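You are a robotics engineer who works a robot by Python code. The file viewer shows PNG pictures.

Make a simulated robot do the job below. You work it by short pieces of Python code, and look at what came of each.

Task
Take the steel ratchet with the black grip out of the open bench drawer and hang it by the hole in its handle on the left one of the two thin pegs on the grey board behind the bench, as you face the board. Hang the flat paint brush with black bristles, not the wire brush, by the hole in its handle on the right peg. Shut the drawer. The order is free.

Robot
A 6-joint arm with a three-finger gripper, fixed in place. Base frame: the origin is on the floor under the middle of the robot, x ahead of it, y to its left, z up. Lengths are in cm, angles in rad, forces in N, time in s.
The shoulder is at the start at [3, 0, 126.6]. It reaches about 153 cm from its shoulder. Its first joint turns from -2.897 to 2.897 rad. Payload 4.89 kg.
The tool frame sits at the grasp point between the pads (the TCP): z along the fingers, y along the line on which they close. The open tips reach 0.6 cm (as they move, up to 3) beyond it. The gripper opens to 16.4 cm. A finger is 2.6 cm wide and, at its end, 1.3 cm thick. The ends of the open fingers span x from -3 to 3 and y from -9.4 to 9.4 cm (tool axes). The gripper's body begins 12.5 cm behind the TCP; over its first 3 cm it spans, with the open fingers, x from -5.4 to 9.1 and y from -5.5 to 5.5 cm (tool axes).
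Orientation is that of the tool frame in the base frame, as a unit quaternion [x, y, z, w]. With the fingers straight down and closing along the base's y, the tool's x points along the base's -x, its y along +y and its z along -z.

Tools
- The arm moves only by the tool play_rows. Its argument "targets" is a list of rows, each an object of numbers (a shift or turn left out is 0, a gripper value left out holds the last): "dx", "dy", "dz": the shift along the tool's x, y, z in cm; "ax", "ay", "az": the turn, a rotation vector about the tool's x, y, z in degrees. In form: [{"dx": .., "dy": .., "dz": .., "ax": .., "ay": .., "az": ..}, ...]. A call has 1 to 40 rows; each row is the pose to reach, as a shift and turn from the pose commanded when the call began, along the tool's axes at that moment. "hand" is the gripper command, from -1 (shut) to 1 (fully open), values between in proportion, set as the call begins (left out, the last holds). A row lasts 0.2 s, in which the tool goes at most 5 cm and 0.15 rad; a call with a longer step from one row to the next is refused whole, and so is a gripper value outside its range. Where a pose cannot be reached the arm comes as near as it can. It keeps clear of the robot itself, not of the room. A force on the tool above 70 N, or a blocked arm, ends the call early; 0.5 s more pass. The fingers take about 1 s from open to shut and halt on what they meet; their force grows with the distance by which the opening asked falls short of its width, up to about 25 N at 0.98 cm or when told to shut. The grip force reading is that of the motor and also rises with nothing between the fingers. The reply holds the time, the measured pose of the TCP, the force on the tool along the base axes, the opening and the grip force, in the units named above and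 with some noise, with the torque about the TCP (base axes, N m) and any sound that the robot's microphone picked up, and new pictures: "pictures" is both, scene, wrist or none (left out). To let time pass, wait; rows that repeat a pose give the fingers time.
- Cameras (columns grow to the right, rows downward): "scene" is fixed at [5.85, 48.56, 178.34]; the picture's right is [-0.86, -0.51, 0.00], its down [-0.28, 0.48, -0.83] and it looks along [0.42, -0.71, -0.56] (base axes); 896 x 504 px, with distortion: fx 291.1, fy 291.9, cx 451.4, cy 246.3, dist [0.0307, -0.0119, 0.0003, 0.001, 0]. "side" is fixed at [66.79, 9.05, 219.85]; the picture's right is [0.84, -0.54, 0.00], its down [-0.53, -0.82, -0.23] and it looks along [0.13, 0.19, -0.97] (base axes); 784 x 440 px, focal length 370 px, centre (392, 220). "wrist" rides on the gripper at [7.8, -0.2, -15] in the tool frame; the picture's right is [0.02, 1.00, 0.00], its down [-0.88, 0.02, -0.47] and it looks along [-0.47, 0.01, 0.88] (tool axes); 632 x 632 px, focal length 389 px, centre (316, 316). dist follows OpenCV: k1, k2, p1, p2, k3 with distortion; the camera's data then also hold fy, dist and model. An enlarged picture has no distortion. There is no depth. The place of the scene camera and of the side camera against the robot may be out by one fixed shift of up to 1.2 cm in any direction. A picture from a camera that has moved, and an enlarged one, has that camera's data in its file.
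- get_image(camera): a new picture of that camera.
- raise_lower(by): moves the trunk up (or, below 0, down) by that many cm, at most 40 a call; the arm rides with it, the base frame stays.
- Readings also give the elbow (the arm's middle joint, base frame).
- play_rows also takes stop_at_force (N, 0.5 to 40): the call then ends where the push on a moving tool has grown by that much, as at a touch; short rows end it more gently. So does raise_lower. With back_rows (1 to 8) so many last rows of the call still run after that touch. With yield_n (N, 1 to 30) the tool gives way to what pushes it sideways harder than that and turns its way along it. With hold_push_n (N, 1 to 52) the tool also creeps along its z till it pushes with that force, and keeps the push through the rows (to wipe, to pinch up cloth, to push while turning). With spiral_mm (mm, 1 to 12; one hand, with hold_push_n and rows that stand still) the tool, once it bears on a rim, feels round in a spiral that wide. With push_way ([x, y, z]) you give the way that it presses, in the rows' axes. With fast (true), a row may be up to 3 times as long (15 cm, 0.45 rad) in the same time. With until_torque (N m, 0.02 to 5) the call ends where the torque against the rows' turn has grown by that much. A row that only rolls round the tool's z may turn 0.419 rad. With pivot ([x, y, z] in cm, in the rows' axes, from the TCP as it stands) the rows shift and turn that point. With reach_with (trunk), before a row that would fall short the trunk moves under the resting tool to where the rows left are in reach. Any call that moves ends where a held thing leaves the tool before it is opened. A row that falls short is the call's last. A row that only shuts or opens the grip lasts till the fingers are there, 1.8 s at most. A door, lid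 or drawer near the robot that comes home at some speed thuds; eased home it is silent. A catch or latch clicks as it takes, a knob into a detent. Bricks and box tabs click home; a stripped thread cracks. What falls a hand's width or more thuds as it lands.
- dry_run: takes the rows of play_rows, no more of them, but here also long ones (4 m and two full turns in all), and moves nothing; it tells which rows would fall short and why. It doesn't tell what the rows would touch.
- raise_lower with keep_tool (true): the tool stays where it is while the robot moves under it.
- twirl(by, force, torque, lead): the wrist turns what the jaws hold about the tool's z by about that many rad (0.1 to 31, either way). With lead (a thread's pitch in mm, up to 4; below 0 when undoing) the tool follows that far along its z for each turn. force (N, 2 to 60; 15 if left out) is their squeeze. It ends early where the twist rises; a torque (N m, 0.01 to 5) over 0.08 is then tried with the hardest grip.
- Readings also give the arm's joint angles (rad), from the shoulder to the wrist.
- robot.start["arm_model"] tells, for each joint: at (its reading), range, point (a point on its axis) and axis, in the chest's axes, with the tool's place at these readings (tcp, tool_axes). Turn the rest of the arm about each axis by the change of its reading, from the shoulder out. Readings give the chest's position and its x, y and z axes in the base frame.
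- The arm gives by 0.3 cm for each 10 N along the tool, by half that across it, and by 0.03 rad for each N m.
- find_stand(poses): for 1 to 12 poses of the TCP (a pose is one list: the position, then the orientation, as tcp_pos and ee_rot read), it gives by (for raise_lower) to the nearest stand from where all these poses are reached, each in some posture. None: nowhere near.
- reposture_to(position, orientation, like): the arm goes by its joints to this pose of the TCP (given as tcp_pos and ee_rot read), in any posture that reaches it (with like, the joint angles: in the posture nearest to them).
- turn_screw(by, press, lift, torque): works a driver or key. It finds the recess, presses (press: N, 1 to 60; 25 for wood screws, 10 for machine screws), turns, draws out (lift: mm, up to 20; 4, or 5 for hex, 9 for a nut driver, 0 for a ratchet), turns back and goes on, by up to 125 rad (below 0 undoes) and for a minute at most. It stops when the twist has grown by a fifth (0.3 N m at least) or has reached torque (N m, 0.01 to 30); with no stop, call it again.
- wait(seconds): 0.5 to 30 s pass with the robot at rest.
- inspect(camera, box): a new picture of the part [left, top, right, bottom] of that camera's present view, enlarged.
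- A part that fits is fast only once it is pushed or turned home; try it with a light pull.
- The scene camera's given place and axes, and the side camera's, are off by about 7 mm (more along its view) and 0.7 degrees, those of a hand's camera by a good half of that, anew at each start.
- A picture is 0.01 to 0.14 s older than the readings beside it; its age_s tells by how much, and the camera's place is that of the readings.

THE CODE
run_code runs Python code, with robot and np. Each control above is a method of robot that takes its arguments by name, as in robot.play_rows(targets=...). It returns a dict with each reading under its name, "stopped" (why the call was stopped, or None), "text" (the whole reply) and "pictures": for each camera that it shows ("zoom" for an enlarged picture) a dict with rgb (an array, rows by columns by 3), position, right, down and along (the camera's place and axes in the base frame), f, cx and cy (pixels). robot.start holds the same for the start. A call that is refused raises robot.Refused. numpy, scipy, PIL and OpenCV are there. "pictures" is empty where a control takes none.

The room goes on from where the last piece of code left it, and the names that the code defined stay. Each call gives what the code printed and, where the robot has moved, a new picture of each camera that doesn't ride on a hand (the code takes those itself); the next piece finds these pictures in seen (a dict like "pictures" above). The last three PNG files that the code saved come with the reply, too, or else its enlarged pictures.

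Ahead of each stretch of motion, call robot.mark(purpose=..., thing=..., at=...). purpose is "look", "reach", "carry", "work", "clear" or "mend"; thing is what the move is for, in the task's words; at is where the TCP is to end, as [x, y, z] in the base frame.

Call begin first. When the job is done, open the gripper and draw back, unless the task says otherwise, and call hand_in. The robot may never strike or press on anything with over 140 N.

Request:
begin()

```text
The code runs in /workdir/runs/start0.
time_s: 0.0
tcp_pos: [49.32, -17.14, 150.92]
ee_rot: [0.0, 1.0, 0.0, -0.001]
ft_force: [0.6, 0.4, 0.2]
moment: [0.01, 0.01, 0.02]
gripper_width: 16.38
gripper_force: 0.1
joint angles: [0.354, -0.258, 0.0, 1.63, 0.0, 1.571, -0.354]
elbow: [-11.2, 5.21, 183.87]
trunk travel left (down, up): [-31.3, 7.7]
chest position: [0.04, -0.03, 126.49]
chest axes: [[1.0, 0.0, 0.0], [0.0, 1.0, 0.0], [0.0, 0.0, 1.0]]
at 0 s; pictures: scene, side
```

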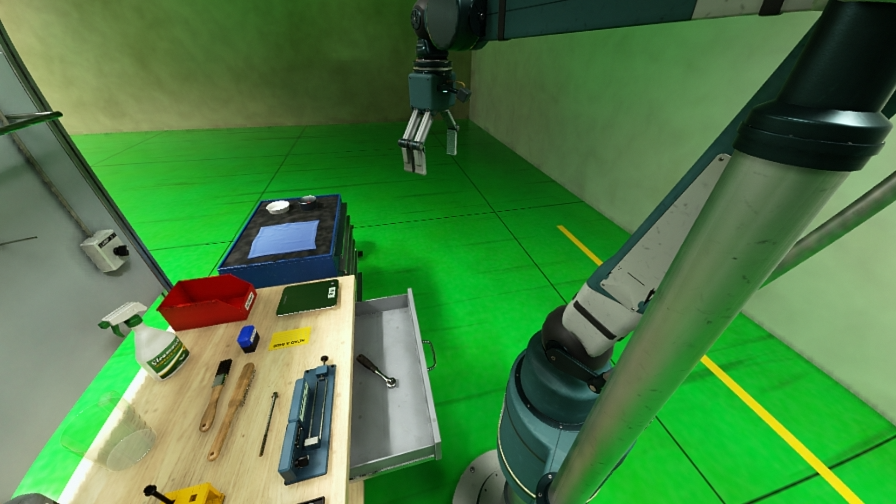

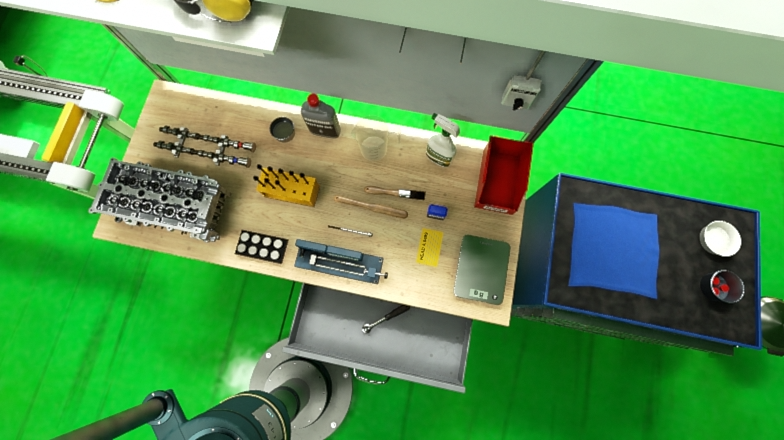

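```python
import json
from PIL import Image
print({k:v for k,v in robot.start.items() if k not in('pictures','text')})
for c,p in robot.start['pictures'].items():
    print(c,{k:v for k,v in p.items() if k!='rgb'})
r=robot.inspect(camera='side',box=[340,280,440,350]); z1=r['pictures']['zoom']; print(r['text']); print({k:v for k,v in z1.items() if k!='rgb'}, z1['rgb'].shape)
r=robot.inspect(camera='side',box=[325,165,445,235]); z2=r['pictures']['zoom']
r=robot.inspect(camera='side',box=[380,10,490,80]); z3=r['pictures']['zoom']
```

```text
{'stopped': None, 'time_s': 0.0, 'tcp_pos': [49.32, -17.14, 150.92], 'ee_rot': [0.0, 1.0, 0.0, -0.001], 'ft_force': [0.6, 0.4, 0.2], 'moment': [0.01, 0.01, 0.02], 'gripper_width': 16.38, 'gripper_force': 0.1, 'joint angles': [0.354, -0.258, 0.0, 1.63, 0.0, 1.571, -0.354], 'elbow': [-11.2, 5.21, 183.87], 'trunk travel left (down, up)': [-31.3, 7.7], 'chest position': [0.04, -0.03, 126.49], 'chest axes': [[1.0, 0.0, 0.0], [0.0, 1.0, 0.0], [0.0, 0.0, 1.0]], 'arm_model': {'at': [0.35413, -0.25901, 0.0, 1.63031, 0.0, 1.5708, -0.35413], 'range': [[-2.86234, 2.86234], [-0.90757, 1.46608], [0.0, 0.0], [0.48869, 2.9147], [-2.86234, 2.86234], [-2.00713, 2.00713], [-3.00197, 3.00197]], 'point': [[3.0, 0.0, -17.8], [3.0, 0.0, 0.0], [-1.27, 1.58, 17.19], [-11.24, 5.26, 57.3], [39.99, -13.68, 54.04], [49.37, -17.15, 54.04], [49.37, -17.15, 47.54]], 'axis': [[0.0, 0.0, -1.0], [0.0, 0.0, 0.0], [0.0, 0.0, 0.0], [0.0, 0.0, 0.0], [0.9379, -0.3468, 0.0], [0.3468, 0.9379, -0.0001], [0.0, -0.0001, -1.0]], 'slides': [False, False, False, False, False, False, False], 'tcp': [49.37, -17.15, 24.34], 'tool_axes': [[-1.0, 0.0, 0.0], [0.0, 1.0, -0.0001], [0.0, -0.0001, -1.0]]}}
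scene {'position': array([  5.85,  48.56, 178.34]), 'right': array([-0.862, -0.507,  0.   ]), 'down': array([-0.2845,  0.4837, -0.8277]), 'along': array([ 0.4196, -0.7135, -0.5611]), 'f': 291.1, 'cx': 451.4, 'cy': 246.3, 'fy': 291.9, 'dist': array([ 0.0307, -0.0119,  0.0003,  0.001 ,  0.    ]), 'model': 'radial', 'age_s': 0.084}
wrist {'position': array([ 41.63, -17.35, 165.91]), 'right': array([-2.240e-02,  9.998e-01,  1.000e-04]), 'down': array([0.8807, 0.0196, 0.4732]), 'along': array([ 0.4731,  0.0107, -0.8809]), 'f': 388.7, 'cx': 316.0, 'cy': 316.0, 'age_s': 0.095}
side {'position': array([ 66.79,   9.05, 219.85]), 'right': array([ 0.8395, -0.5433,  0.    ]), 'down': array([-0.5287, -0.817 , -0.2302]), 'along': array([ 0.1251,  0.1932, -0.9731]), 'f': 369.5, 'cx': 392.0, 'cy': 220.0, 'age_s': 0.1}
6.28 times; it has an f, cx and cy of its own
{'position': array([ 66.79,   9.05, 219.85]), 'right': array([ 0.8395, -0.5433,  0.    ]), 'down': array([-0.5287, -0.817 , -0.2302]), 'along': array([ 0.1251,  0.1932, -0.9731]), 'f': 2322.3, 'cx': 404.6, 'cy': -377.1, 'age_s': 0.1} (440, 784, 3)
at 0 s; pictures: 002_zoom.png, 003_zoom.png, 004_zoom.png
```

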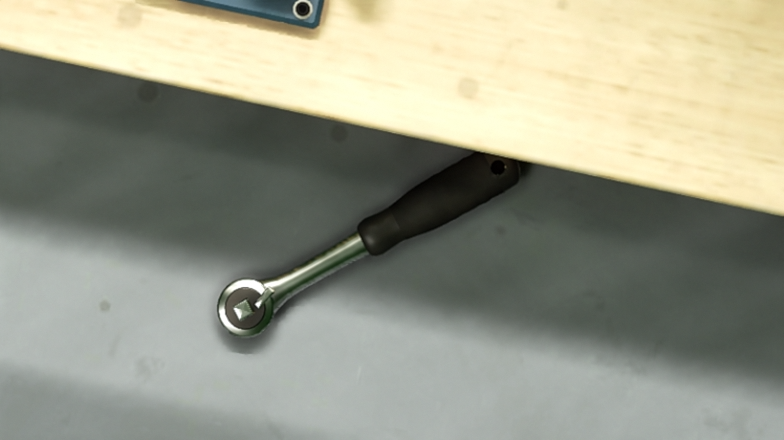

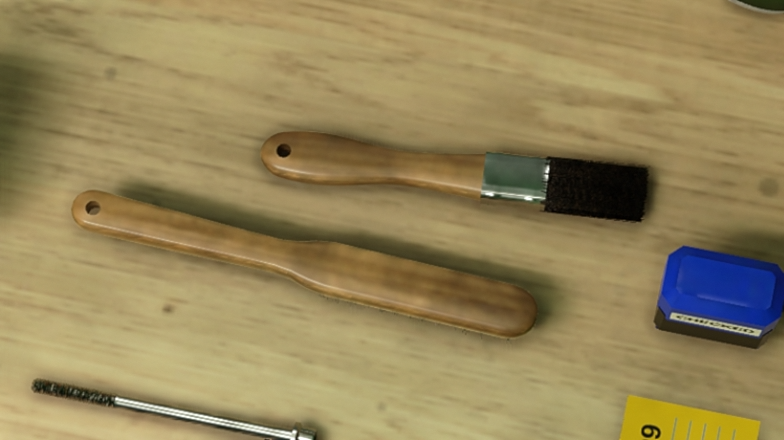

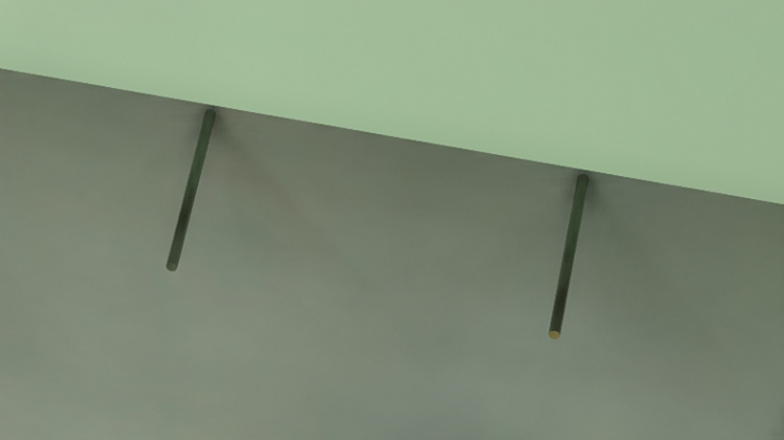

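```python
r=robot.inspect(camera='scene',box=[330,335,440,405]); s1=r['pictures']['zoom']
r=robot.inspect(camera='scene',box=[160,350,300,470]); s2=r['pictures']['zoom']
r=robot.inspect(camera='scene',box=[0,190,150,290]); s3=r['pictures']['zoom']
```

```text
at 0 s; pictures: 005_zoom.png, 006_zoom.png, 007_zoom.png
```

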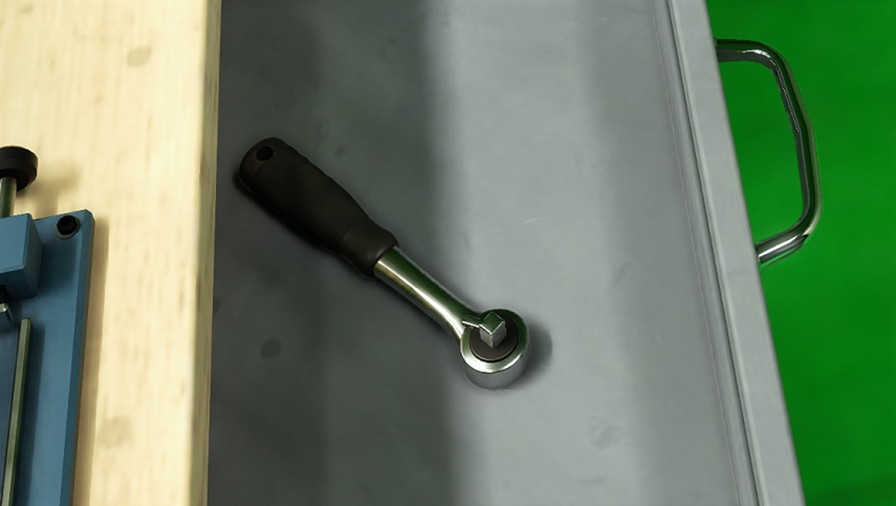

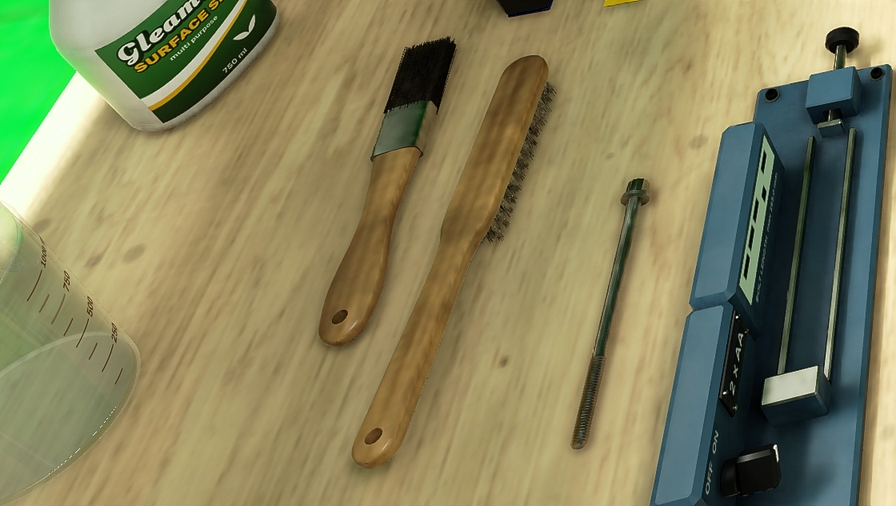

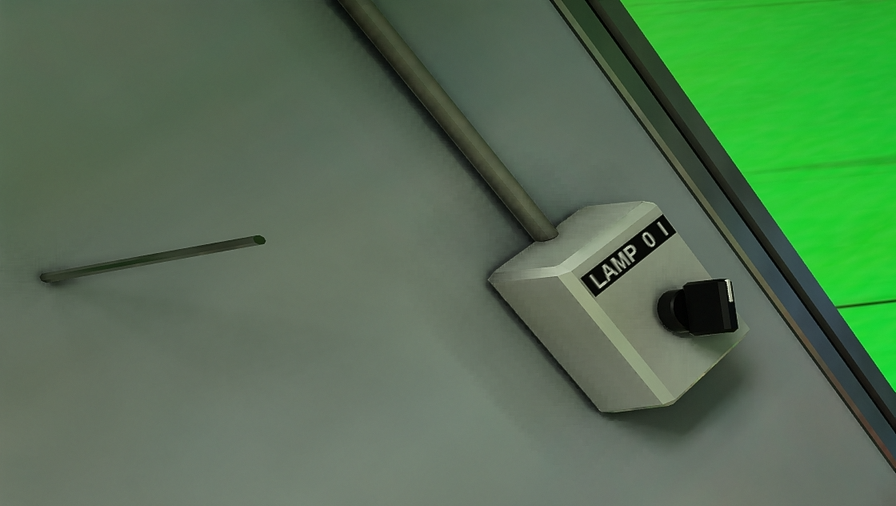

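```python
w0=robot.get_image(camera='wrist')['pictures']['wrist']
Image.fromarray(w0['rgb']).save('w0.png')
sc=robot.get_image(camera='scene')['pictures']['scene']; sd=robot.get_image(camera='side')['pictures']['side']
Image.fromarray(sc['rgb']).resize((1792,1008),Image.LANCZOS).save('sc.png')
Image.fromarray(sd['rgb']).resize((1568,880),Image.LANCZOS).save('sd.png')
```

```text
at 0 s; pictures: w0.png, sc.png, sd.png
```

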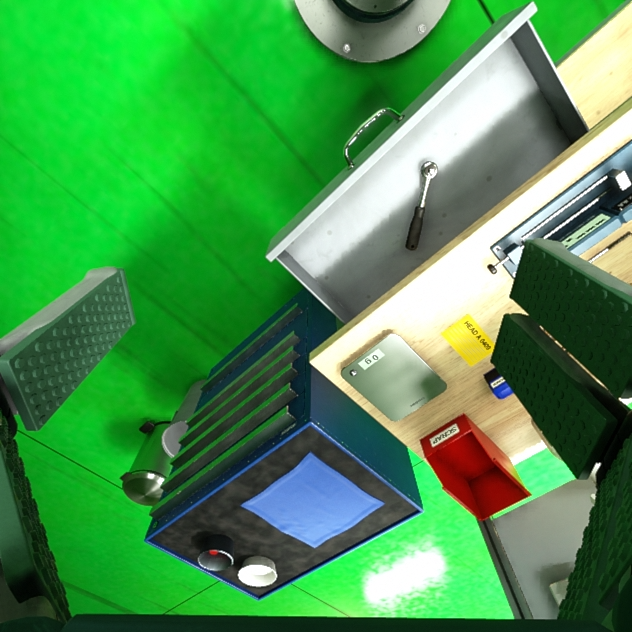

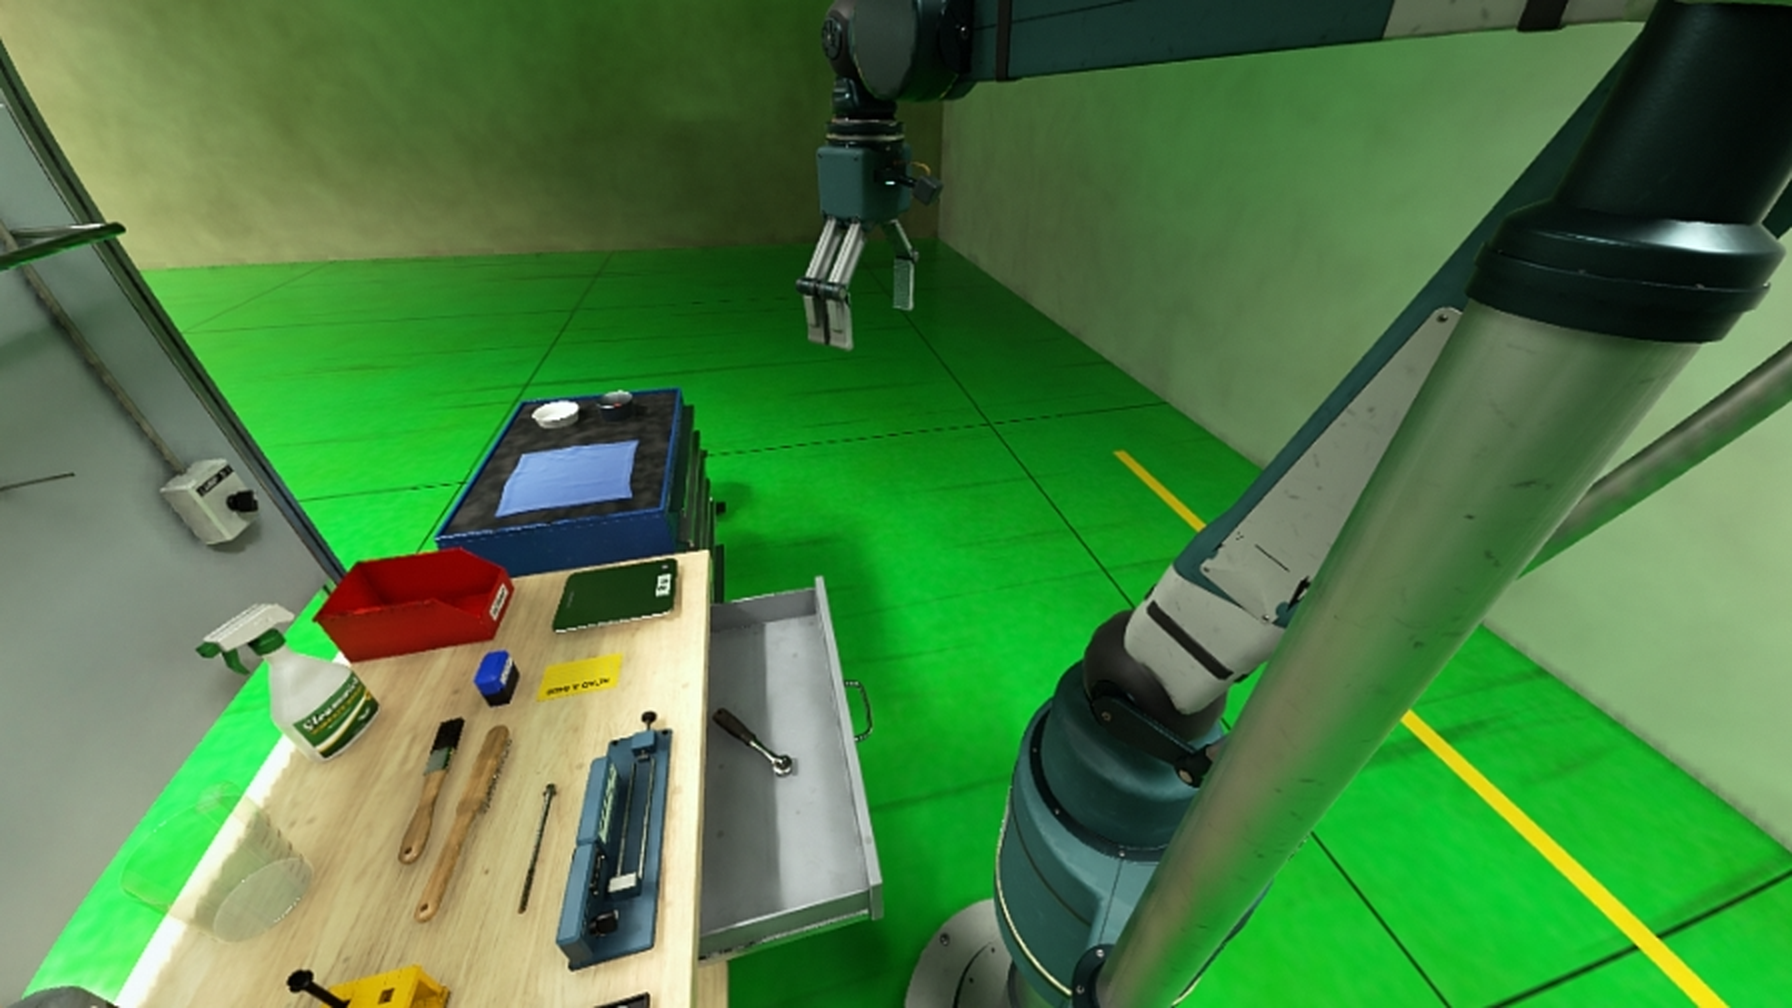

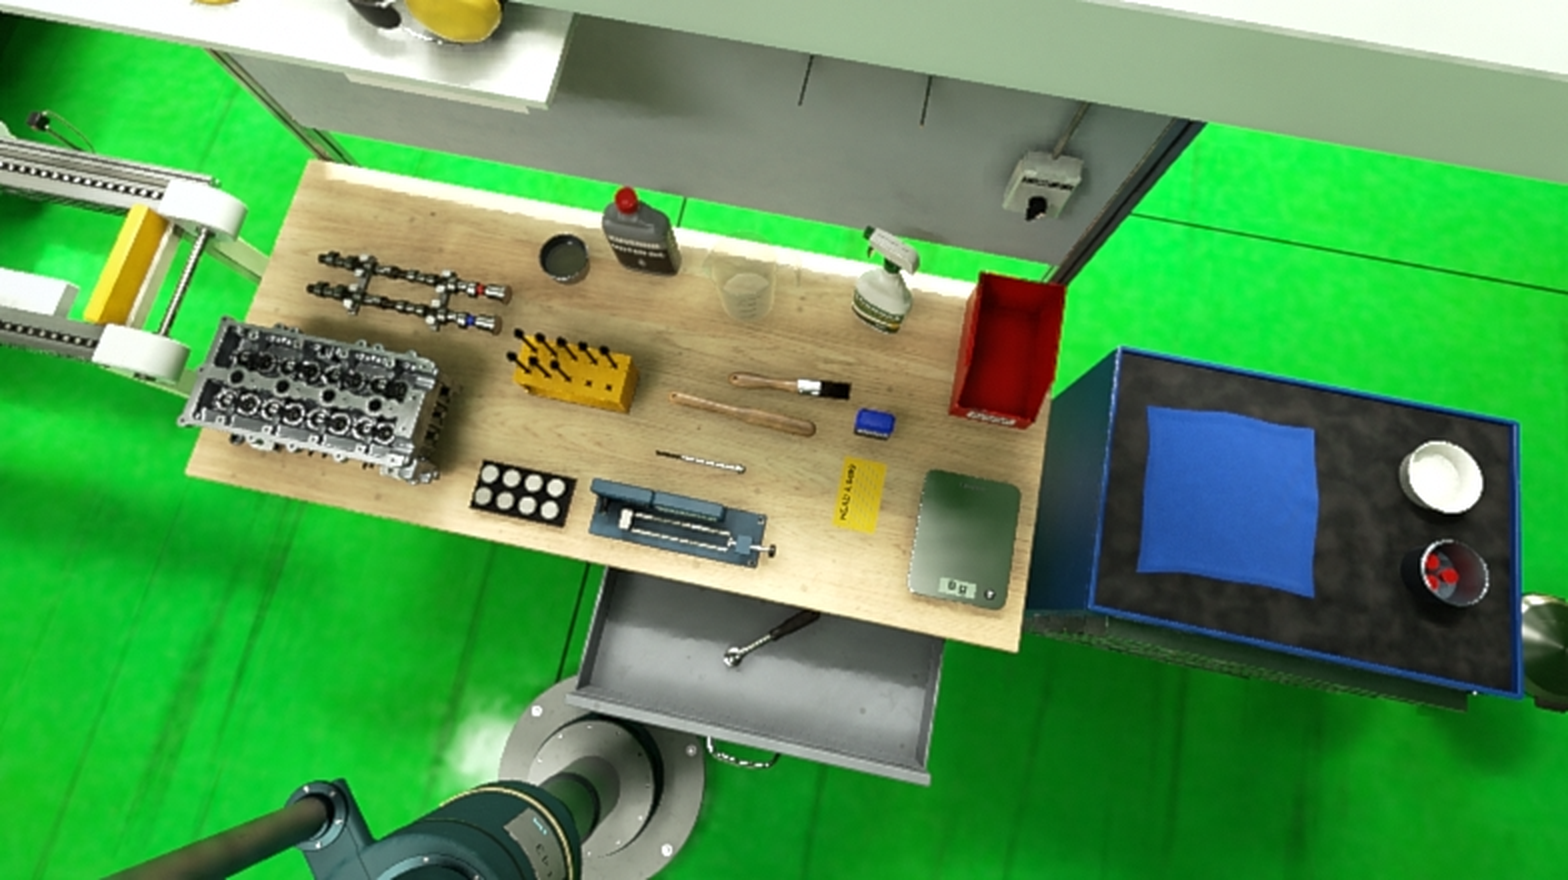

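```python
import cv2
from scipy.spatial.transform import Rotation as Rot
np.set_printoptions(precision=3,suppress=True)
def ray(p,u,v):
    if 'dist' in p and p.get('dist') is not None:
        K=np.array([[p['f'],0,p['cx']],[0,p.get('fy',p['f']),p['cy']],[0,0,1]])
        x,y=cv2.undistortPoints(np.array([[[u,v]]],float),K,np.array(p['dist']))[0,0]
    else:
        x=(u-p['cx'])/p['f']; y=(v-p['cy'])/p.get('fy',p['f'])
    d=np.array(p['right'])*x+np.array(p['down'])*y+np.array(p['along'])
    return np.array(p['position'],float),d/np.linalg.norm(d)
def tri(*obs):
    A=np.zeros((3,3));b=np.zeros(3);rs=[ray(*o) for o in obs]
    for o,d in rs:
        M=np.eye(3)-np.outer(d,d);A+=M;b+=M@o
    X=np.linalg.solve(A,b)
    return X,np.array([np.linalg.norm(np.cross(X-o,d)) for o,d in rs])
def onz(p,u,v,z):
    o,d=ray(p,u,v);return o+d*(z-o[2])/d[2]
def proj(p,X):
    q=np.array(X,float)-p['position'];x=q@p['right']/(q@p['along']);y=q@p['down']/(q@p['along'])
    if p.get('dist') is not None:
        k1,k2,p1,p2,k3=p['dist'];r2=x*x+y*y;s=1+k1*r2+k2*r2*r2
        x,y=x*s+2*p1*x*y+p2*(r2+2*x*x),y*s+p1*(r2+2*y*y)+2*p2*x*y
    return np.array([p['cx']+p['f']*x,p['cy']+p.get('fy',p['f'])*y])
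def zoom(c,box):
    return robot.inspect(camera=c,box=[int(round(b)) for b in box])['pictures']['zoom']
print('rat hole',tri((z1,498,167),(s1,264,153)))
print('rat sq',tri((z1,243,309),(s1,492,321)))
print('br hole',tri((z2,284,151),(s2,340,317)))
print('wire hole',tri((z2,92,208),(s2,373,436)))
print('br ferrule c1',tri((z2,485,153),(s2,372,157)))
print('br ferrule c2',tri((z2,482,195),(s2,418,147)))
print('br end',tri((z2,645,194),(s2,430,42)))
print('peg R tip',tri((z3,554,335),(s3,260,240)))
print('peg R base',tri((z3,583,177),(s3,44,277)))
w1=zoom('wrist',[365,150,475,260])
w2=zoom('wrist',[320,80,425,185])
w3=zoom('wrist',[250,230,410,390])
```

```text
rat hole (array([71.575,  6.365, 80.217]), array([0.051, 0.051]))
rat sq (array([54.839,  7.71 , 80.462]), array([0.059, 0.059]))
br hole (array([81.934, 48.369, 94.789]), array([0.349, 0.349]))
wire hole (array([71.039, 50.634, 97.182]), array([0.405, 0.405]))
br ferrule c1 (array([91.298, 41.92 , 95.191]), array([0.274, 0.274]))
br ferrule c2 (array([89.845, 39.948, 94.737]), array([0.161, 0.161]))
br end (array([97.49 , 34.971, 95.169]), array([0.208, 0.208]))
peg R tip (array([110.78 ,  47.466, 143.995]), array([0.377, 0.377]))
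peg R base (array([116.1  ,  52.86 , 143.364]), array([0.399, 0.399]))
at 0 s; pictures: 011_zoom.png, 012_zoom.png, 013_zoom.png
```

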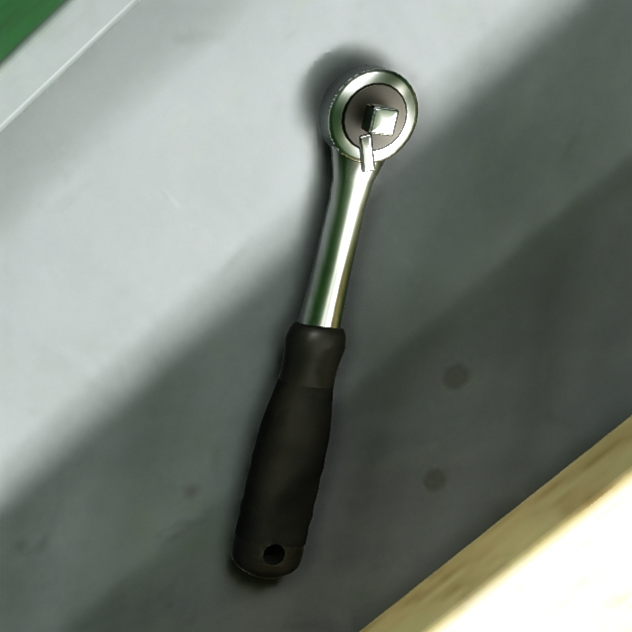

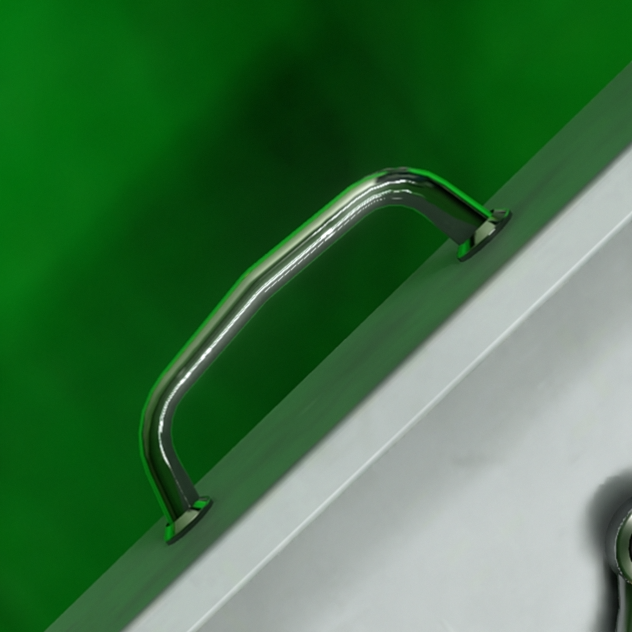

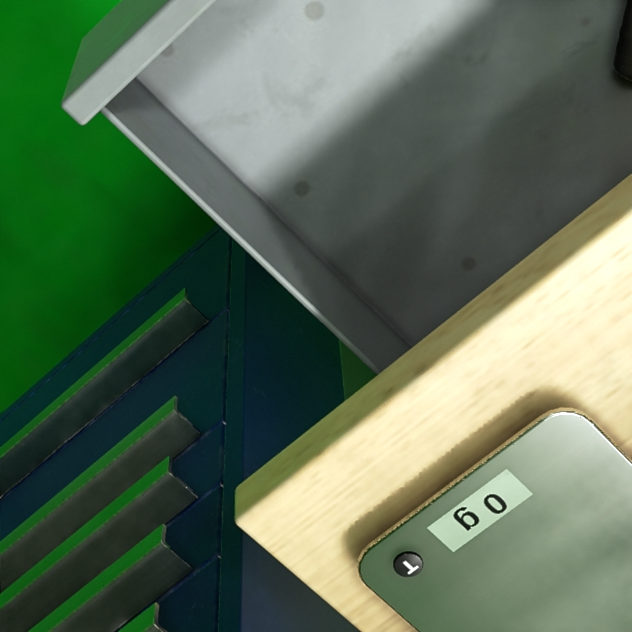

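```python
print('rat hole',tri((z1,498,167),(s1,264,153),(w1,274,554)))
print('rat sq',tri((z1,243,309),(s1,492,321),(w1,385,121)))
print('rat collar',tri((z1,362,239),(s1,383,256),(w1,321,325)))
print('bench corner FR',tri((sd,1018/2,652/2),(sc,709/2,550/2),(w3,238,522)))
print('drawer front R top outer',tri((sd,929/2,783/2),(sc,822/2,577/2),(w3,64,104)))
print('drawer front L top outer',tri((sd,567/2,697/2),(sc,882/2,884/2),(w0,533,3)))
print('handle R',tri((sd,778/2,757/2),(s1,718,50),(w2,187,520)))
print('handle L',tri((sd,709/2,739/2),(s1,757,254),(w2,485,234)))
print('spot1',tri((z1,148,92),(s1,271,348),(w1,456,377)))
print('spot a', tri((z1,339,132),(w1,434,479)), tri((s1,271,348),(w1,456,377)), tri((s1,215,303),(w1,434,479)))
for n,(u,v) in dict(FR=(1018,652),FL=(186,472),BL=(311,160),BR=(1066,287)).items():
    print(n,onz(sd,u/2,v/2,94))
print('lamp knob',tri((sd,1036/2,208/2),(sc,245/2,502/2)))
print('spray top',tri((sd,872/2,233/2),(sc,205/2,645/2)), tri((sd,916/2,262/2),(sc,283/2,607/2)))
print('peg L tip',onz(z3,172,267,144), 'base', onz(z3,210,112,143.4))
a=zoom('scene',[0,0,180,160])
b=zoom('side',[200,0,420,130])
c=zoom('side',[420,0,640,130])
```

```text
rat hole (array([71.033,  6.094, 79.247]), array([0.586, 1.022, 1.551]))
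rat sq (array([54.194,  7.532, 80.012]), array([0.584, 0.826, 1.373]))
rat collar (array([62.066,  6.935, 78.239]), array([0.597, 0.978, 1.517]))
bench corner FR (array([ 95.459, -17.454,  92.01 ]), array([0.804, 1.081, 1.669]))
drawer front R top outer (array([ 71.277, -27.153,  87.629]), array([1.023, 0.812, 1.581]))
drawer front L top outer (array([27.195, 17.568, 86.474]), array([0.916, 0.329, 1.206]))
handle R (array([ 52.77 , -10.04 ,  82.735]), array([0.481, 0.792, 0.799]))
handle L (array([44.139, -1.109, 82.687]), array([0.495, 0.783, 0.908]))
spot1 (array([59.735, 15.674, 83.806]), array([5.859, 1.302, 5.534]))
spot a (array([65.556, 12.352, 79.002]), array([1.069, 1.069])) (array([63.715, 12.886, 77.499]), array([1.179, 1.179])) (array([67.78 , 12.661, 77.707]), array([1.177, 1.177]))
FR [ 95.766 -16.772  94.   ]
FL [-7.091 85.536 94.   ]
BL [ 36.686 129.873  94.   ]
BR [142.252  30.132  94.   ]
lamp knob (array([125.55 ,  36.045, 128.261]), array([0.112, 0.112]))
spray top (array([107.939,  48.769, 120.168]), array([0.496, 0.496])) (array([111.127,  41.242, 118.604]), array([0.129, 0.129]))
peg L tip [100.232  57.236 144.   ] base [105.495  62.581 143.4  ]
at 0 s; pictures: 014_zoom.png, 015_zoom.png, 016_zoom.png
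```

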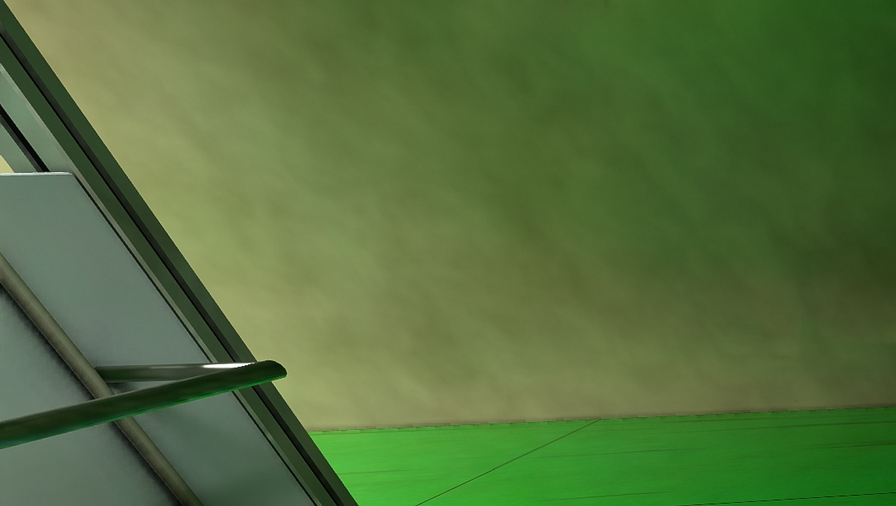

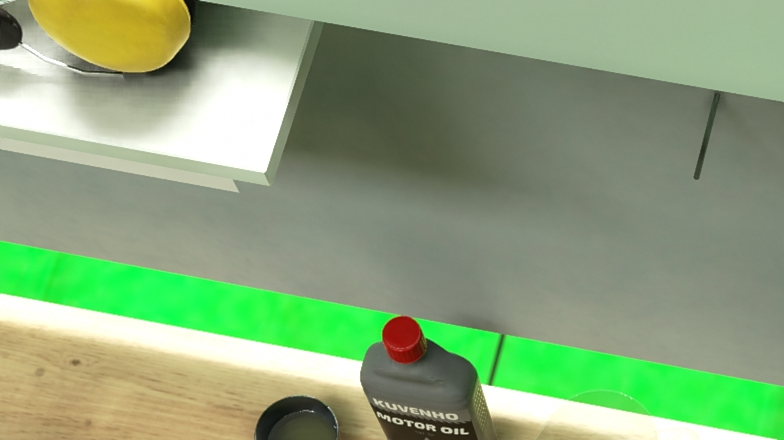

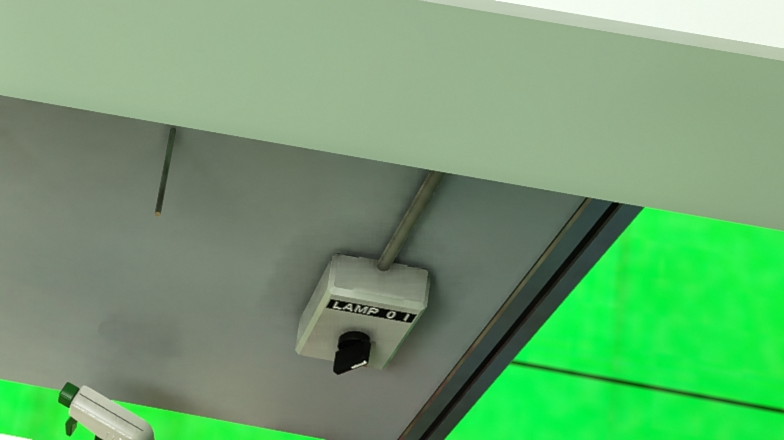

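```python
N=np.array([1,1,0])/2**.5; L=np.array([-1,1,0])/2**.5; U=np.array([0,0,1.])
def B(X): X=np.array(X);return np.array([X@N,X@L,X[2]])
def W(n,l,z): return n*N+l*L+z*U
def onN(p,u,v,n):
    o,d=ray(p,u,v);return o+d*(n-o@N)/(d@N)
print('rail root',B(onN(a,97,374,119.5)),'board top corner',B(onN(a,72,173,119.5)))
g1=zoom('scene',[380,55,490,185])
g2=zoom('wrist',[0,250,200,450])
g3=zoom('wrist',[432,220,632,420])
```

```text
rail root [119.5   -64.617 165.445] board top corner [119.5   -73.872 178.198]
at 0 s; pictures: 017_zoom.png, 018_zoom.png, 019_zoom.png
```

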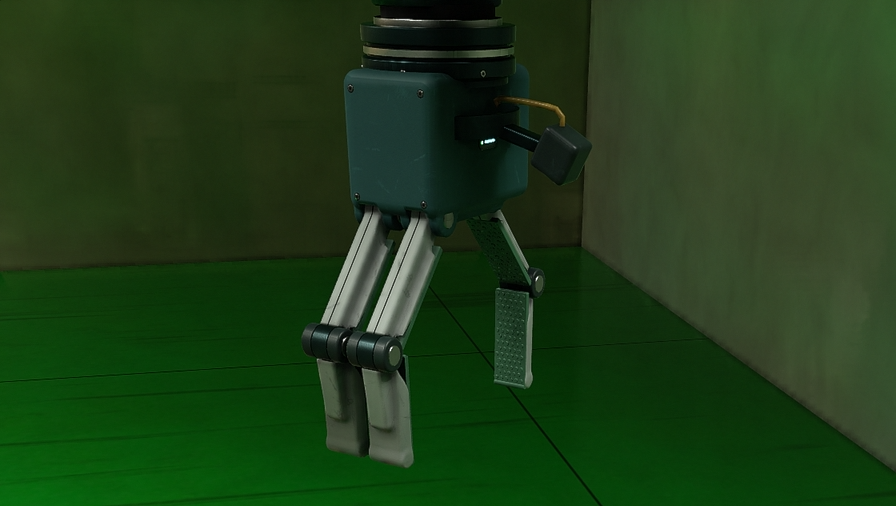

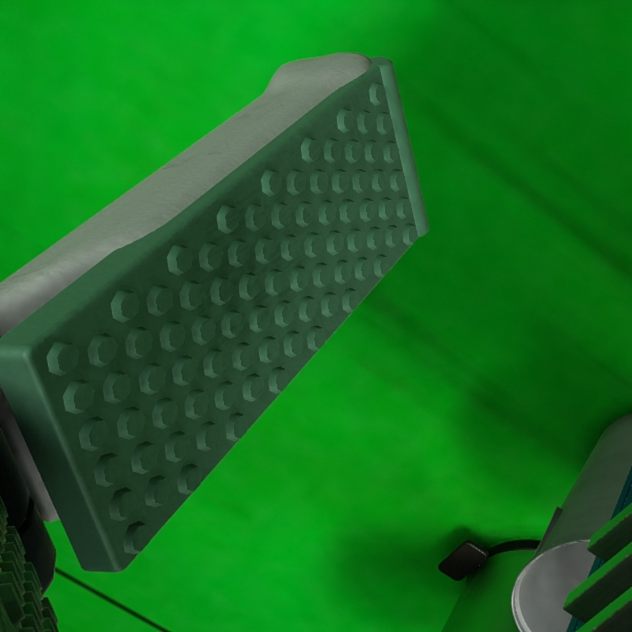

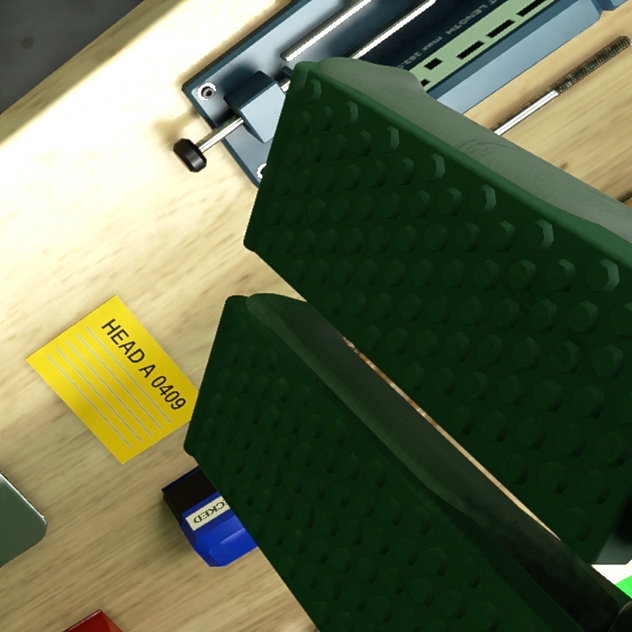

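```python
P0=np.array(robot.start['tcp_pos']);R0=Rot.from_quat(robot.start['ee_rot']).as_matrix()
def ontool(p,u,v,ax,val,P=P0,R=R0):
    o,d=ray(p,u,v);o=R.T@(o-P);d=R.T@d;return o+d*(val-o[ax])/d[ax]
print(g2['position'],g3['position'],w1['position'],w1['along'],g2['along'])
print('thumb',ontool(g2,391,58,1,-8.19),ontool(g2,429,233,1,-8.19),ontool(g2,30,352,1,-8.19),ontool(g2,122,572,1,-8.19))
print('f',[ontool(g3,u,v,1,8.19) for u,v in[(297,62),(244,243),(228,297),(184,452)]])
print('scene thumb',ontool(g1,494,382,1,-8.19),ontool(g1,525,388,1,-8.19),ontool(g1,496,289,1,-8.19),ontool(g1,528,292,1,-8.19))
print('scene f',ontool(g1,326,450,1,9.4),ontool(g1,407,468,1,9.4))
print('joints',ontool(g1,394,356,0,3.2),ontool(g1,449,222,0,3.2),ontool(g1,540,282,0,1.5))
print('body',ontool(g1,357,196,1,5.5),ontool(g1,423,204,1,5.5),ontool(g1,350,88,1,5.5),ontool(g1,420,93,1,5.5))
s4=zoom('scene',[250,305,360,380]); z4=zoom('side',[360,220,480,300]); z5=zoom('side',[340,355,480,405])
```

```text
[ 41.63 -17.35 165.91] [ 41.63 -17.35 165.91] [ 41.63 -17.35 165.91] [ 0.473  0.011 -0.881] [ 0.473  0.011 -0.881]
thumb [ 1.516 -8.19   0.421] [-1.144 -8.19   0.375] [ 1.595 -8.19  -6.49 ] [-0.879 -8.19  -6.509]
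f [array([ 3.269,  8.19 , -0.03 ]), array([ 0.751,  8.19 , -0.003]), array([-0.082,  8.19 ,  0.011]), array([-2.683,  8.19 ,  0.003])]
scene thumb [-1.613 -8.19  -1.704] [ 1.064 -8.19  -1.661] [-1.362 -8.19  -8.35 ] [ 1.274 -8.19  -8.438]
scene f [-3.666  9.4   -1.527] [ 2.702  9.4   -1.513]
joints [ 3.2   10.755 -8.766] [  3.2     4.558 -15.014] [ 1.5   -9.504 -8.887]
body [ -2.694   5.5   -16.089] [  2.055   5.5   -16.019] [ -2.648   5.5   -21.703] [  2.163   5.5   -21.638]
at 0 s; pictures: 020_zoom.png, 021_zoom.png, 022_zoom.png
```

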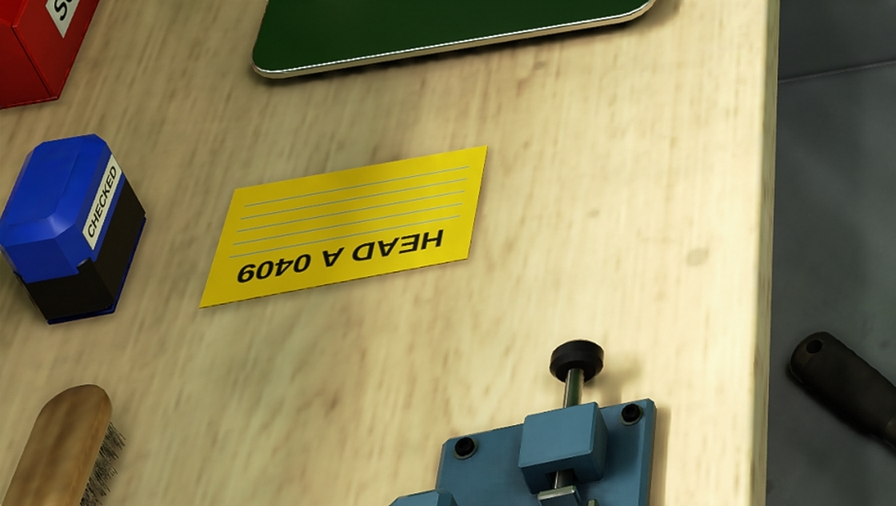

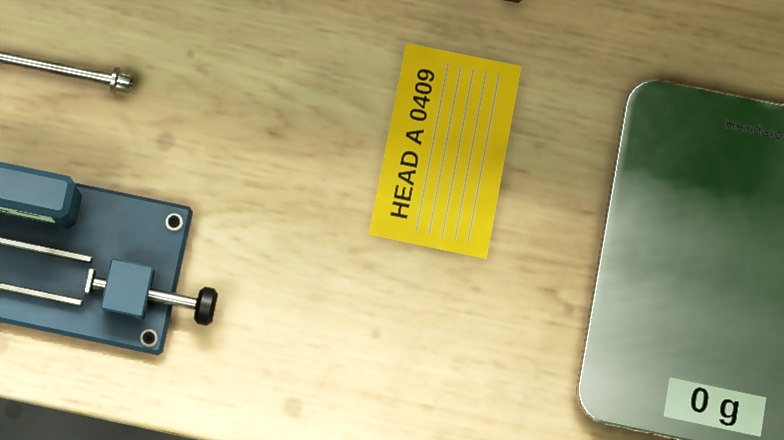

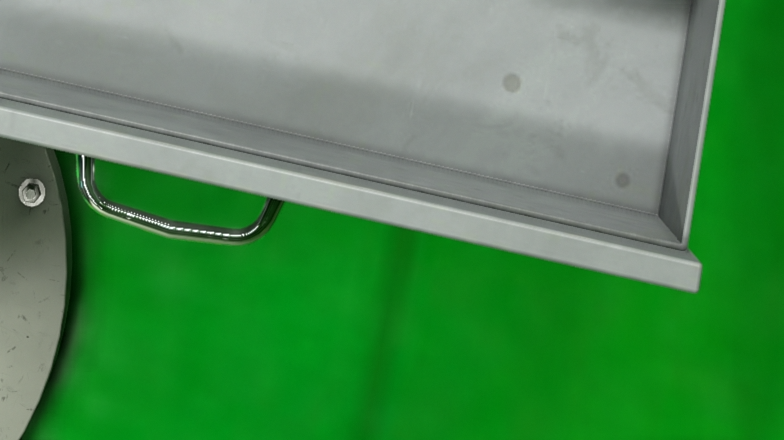

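```python
from scipy.optimize import least_squares
def camname(p):
    if np.allclose(p['position'],[5.85,48.56,178.34],atol=.02): return 'scene'
    if np.allclose(p['position'],[66.79,9.05,219.85],atol=.02): return 'side'
    return 'wrist'
def camR(p):
    M=np.array([p['right'],p['down'],p['along']],float).T
    u,s,vt=np.linalg.svd(M);return u@vt
COR={c:np.zeros(6) for c in('scene','side','wrist')}
def cor(p,C=None):
    c=(C or COR)[camname(p)];Rc=camR(p);q=dict(p)
    q['position']=np.array(p['position'])+Rc@c[:3]
    R2=Rc@Rot.from_rotvec(c[3:]).as_matrix()
    q['right'],q['down'],q['along']=R2.T
    return q
OBS={
'rhole':[(z1,498,167),(s1,264,153),(w1,274,554)],
'rsq':[(z1,243,309),(s1,492,321),(w1,385,121)],
'benchFR':[(sd,1018/2-.25,652/2-.25),(sc,709/2-.25,550/2-.25),(w3,238,522)],
'drR':[(z5,697,291),(w3,64,104)],
'tagA':[(s4,467,259),(z4,370,235),(g3,117,296)],
'tagB':[(s4,487,146),(z4,486,259),(g3,27,357)],
'tagC':[(s4,236,189),(z4,521,66),(g3,123,464)],
'tagD':[(s4,200,307),(z4,406,44)],
'scr1':[(s4,631,412),(z4,149,338),(g3,208,92)],
'scr2':[(s4,464,445),(z4,174,221)],
'bspot':[(s4,696,257),(z4,293,407)],
'dspot1':[(s1,271,348),(w1,456,377),(z1,339,132)],
'dspot2':[(s1,215,303),(w1,434,479)],
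'dspot3':[(z5,512,83),(w3,314,11)],
'bhole':[(z2,284,151),(s2,340,317)],
'whole':[(z2,92,208),(s2,373,436)],
'pRtip':[(z3,554,335),(s3,260,240)],
'pRbase':[(z3,583,177),(s3,44,277)],
}
# finger pad corners in tool frame: (pic,u,v,[x,y,z])
FO=[(g2,391,58,[1.3,-8.19,0]),(g2,429,233,[-1.3,-8.19,0]),(g3,297,62,[3,8.19,0]),(g3,244,243,[.4,8.19,0]),(g3,228,297,[-.4,8.19,0]),(g3,184,452,[-3,8.19,0]),
    (g1,494,382,[-1.3,-8.19,0]),(g1,525,388,[1.3,-8.19,0])]
PLANES=[['tagA','tagB','tagC','tagD','bspot','benchFR'],['dspot1','dspot2','dspot3']]
def bundle(verbose=True):
    global COR,PT
    names=list(OBS);X0=np.concatenate([tri(*[(cor(p),u,v) for p,u,v in OBS[n]])[0] for n in names])
    def unpack(x):
        return {'scene':x[0:6],'side':x[6:12],'wrist':x[12:18]},x[18:21],x[21],dict(zip(names,x[22:].reshape(-1,3)))
    def res(x,rep=False):
        C,sh,zt,P=unpack(x);r=[];cache={}
        def cc(p):
            if id(p) not in cache: cache[id(p)]=cor(p,C)
            return cache[id(p)]
        for n in names:
            e=[(proj(cc(p),P[n])-[u,v])/(1.5 if p['f']>700 else .8) for p,u,v in OBS[n]]
            r+=list(np.concatenate(e))
            if rep: print(n,P[n],B(P[n]),np.linalg.norm(e,axis=1).round(1))
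        for p,u,v,t in FO:
            e=(proj(cc(p),P0+R0@(np.array(t)+[0,0,zt]))-[u,v])/(6 if camname(p)=='wrist' else 2.5);r+=list(e)
            if rep: print('finger',e.round(1),end=' ')
        for pl in PLANES:
            z=np.array([P[n][2] for n in pl]);r+=list((z-z.mean())/.05)
        r+=list((C['scene'][:3]-camR(sc).T@sh)/[.4,.4,.7])+list((C['side'][:3]-camR(sd).T@sh)/[.4,.4,.7])+list(sh/.55)
        r+=list(C['scene'][3:]/.008)+list(C['side'][3:]/.008)+list(C['wrist'][:3]/[.25,.25,.4])+list(C['wrist'][3:]/.005)+[(zt-.5)/.15]
        return np.array(r)
    x0=np.concatenate([COR['scene'],COR['side'],COR['wrist'],np.zeros(3),[.5],X0])
    s=least_squares(res,x0,loss='soft_l1',f_scale=2,x_scale='jac')
    COR,sh,zt,PT=unpack(s.x)
    if verbose: res(s.x,True);print();print({k:(v[:3],np.degrees(v[3:])) for k,v in COR.items()},sh,zt)
    cov=np.linalg.inv(s.jac.T@s.jac);print('sd first pt',np.sqrt(np.diag(cov))[22:25])
bundle()
```

```text
rhole [70.54   6.099 77.138] [ 54.192 -45.567  77.138] [0.4 0.5 0.5]
rsq [53.528  7.58  78.087] [ 43.21  -32.49   78.087] [0.9 0.4 0.4]
benchFR [ 95.061 -17.533  90.249] [ 54.821 -79.617  90.249] [0.7 0.3 0.2]
drR [ 70.743 -27.544  85.65 ] [ 30.546 -69.499  85.65 ] [0.4 0.3]
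tagA [81.169 17.106 90.249] [ 69.491 -45.299  90.249] [0.6 0.9 0.8]
tagB [86.415 11.763 90.256] [ 69.422 -52.787  90.256] [0.6 0.4 0.8]
tagC [95.437 20.634 90.256] [ 82.075 -52.894  90.256] [0.3 0.5 0.3]
tagD [90.081 25.986 90.256] [ 82.072 -45.322  90.256] [0.3 0.3]
scr1 [65.981 19.222 91.543] [ 60.247 -33.064  91.543] [0.2 0.4 0.2]
scr2 [71.21  24.457 91.634] [ 67.647 -33.059  91.634] [0.1 0.1]
bspot [71.136 10.874 90.244] [ 57.99  -42.611  90.244] [0.6 0.7]
dspot1 [63.667 13.047 74.817] [ 54.245 -35.793  74.817] [0.4 0.5 0.8]
dspot2 [67.859 12.818 74.84 ] [ 57.047 -38.92   74.84 ] [0.9 0.8]
dspot3 [ 68.371 -13.566  74.827] [ 38.753 -57.938  74.827] [0.4 0.3]
bhole [81.466 48.644 91.412] [ 92.002 -23.209  91.412] [0.2 0.1]
whole [70.366 50.918 94.182] [ 85.761 -13.752  94.182] [0.3 0.2]
pRtip [111.61   47.813 140.706] [112.729 -45.112 140.706] [0.2 0.1]
pRbase [117.152  53.325 139.952] [120.545 -45.132 139.952] [0.1 0. ]
finger [-0.1  0.6] finger [ 0.1 -0. ] finger [-0.1 -0.4] finger [-0.2  0.3] finger [ 0.  -0.1] finger [-0.  -0.5] finger [-0.   0.1] finger [-0.4  0. ] 
{'scene': (array([0.367, 0.935, 1.115]), array([-0.522,  0.168, -0.742])), 'side': (array([-0.119,  0.111,  0.613]), array([-0.283, -0.176,  0.516])), 'wrist': (array([-0.122,  0.05 ,  0.319]), array([-0.188,  0.051, -0.083]))} [-0.164 -0.018 -0.707] 0.4254435887246702
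sd first pt [0.417 0.329 0.865]
at 0 s; pictures: none, as the robot has not moved
```

```python
def ortho(p,c,ex,ey,xr,yr,s=40,gain=1.,grid=True):
    q=cor(p);xs=np.arange(xr[0],xr[1],1/s);ys=np.arange(yr[1],yr[0],-1/s)
    X=c+xs[None,:,None]*ex+ys[:,None,None]*ey-q['position']
    d=X@q['along'];u=q['cx']+q['f']*(X@q['right'])/d;v=q['cy']+q['f']*(X@q['down'])/d
    im=cv2.remap(p['rgb'],u.astype('f4'),v.astype('f4'),cv2.INTER_CUBIC)
    im=(255*(im/255.)**(1/gain)).astype('u1')
    if grid:
        o=im.copy()
        for x in range(int(np.ceil(xr[0])),int(xr[1])+1):
            k=int(round((x-xr[0])*s));cv2.line(o,(k,0),(k,im.shape[0]),(255,0,0) if x==0 else (0,200,255),1);cv2.putText(im,str(x),(k+2,12),0,.4,(255,255,0));cv2.putText(o,str(x),(k+2,12),0,.4,(255,255,0))
        for y in range(int(np.ceil(yr[0])),int(yr[1])+1):
            k=int(round((yr[1]-y)*s));cv2.line(o,(0,k),(im.shape[1],k),(255,0,0) if y==0 else (0,200,255),1)
        im=cv2.addWeighted(im,.65,o,.35,0)
    return im
def unit(v): v=np.array(v,float);return v/np.linalg.norm(v)
ra=PT['rhole']-PT['rsq'];ra[2]=0;ra=unit(ra);print(ra,np.degrees(np.arctan2(ra[1],ra[0])))
c0=np.array([*PT['rhole'][:2],76.])
Image.fromarray(np.vstack([ortho(p,c0,ra,np.cross(U,ra),(-21,4),(-3,3),gain=1.6) for p in(z1,w1,s1)])).save('o1.png')
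be=onz(cor(z2),645,194,91);ba=PT['bhole']-be;ba[2]=0;ba=unit(ba);print(ba,np.degrees(np.arctan2(ba[1],ba[0])))
c0=np.array([*PT['bhole'][:2],90.9])
Image.fromarray(np.vstack([ortho(p,c0,ba,np.cross(U,ba),(-23,4),(-4,8),s=36,gain=1.2) for p in(z2,s2)])).save('o2.png')
print('spray top',B(tri((cor(sd),872/2,233/2),(cor(sc),205/2,645/2))[0]), B(tri((cor(sd),916/2,262/2),(cor(sc),283/2,607/2))[0]))
print('pegL',B(onz(cor(z3),172,267,140.7)),B(onz(cor(z3),210,112,139.95)))
print('bench edge',B(onz(cor(z1),0,48,90.25)),B(onz(cor(z1),783,215,90.25)))
print('drawer front',B(onz(cor(z5),0,135,85.65)),B(onz(cor(z5),697,291,85.65)))
print('handle',B(tri((cor(z5),175,232),(cor(w2),255,285),(cor(s1),806,150))[0]))
```

```text
[ 0.996 -0.087  0.   ] -4.976381301930929
[-0.763  0.646  0.   ] 139.7542543864078
spray top [111.404 -41.949 116.505] [108.287 -49.666 114.815]
pegL [112.779 -30.123 140.7  ] [120.583 -30.113 139.95 ]
bench edge [ 54.893 -17.175  90.25 ] [ 54.786 -60.588  90.25 ]
drawer front [ 30.643 -26.677  85.65 ] [ 30.538 -69.528  85.65 ]
handle [ 26.306 -37.943  78.74 ]
at 0 s; pictures: o1.png, o2.png
```

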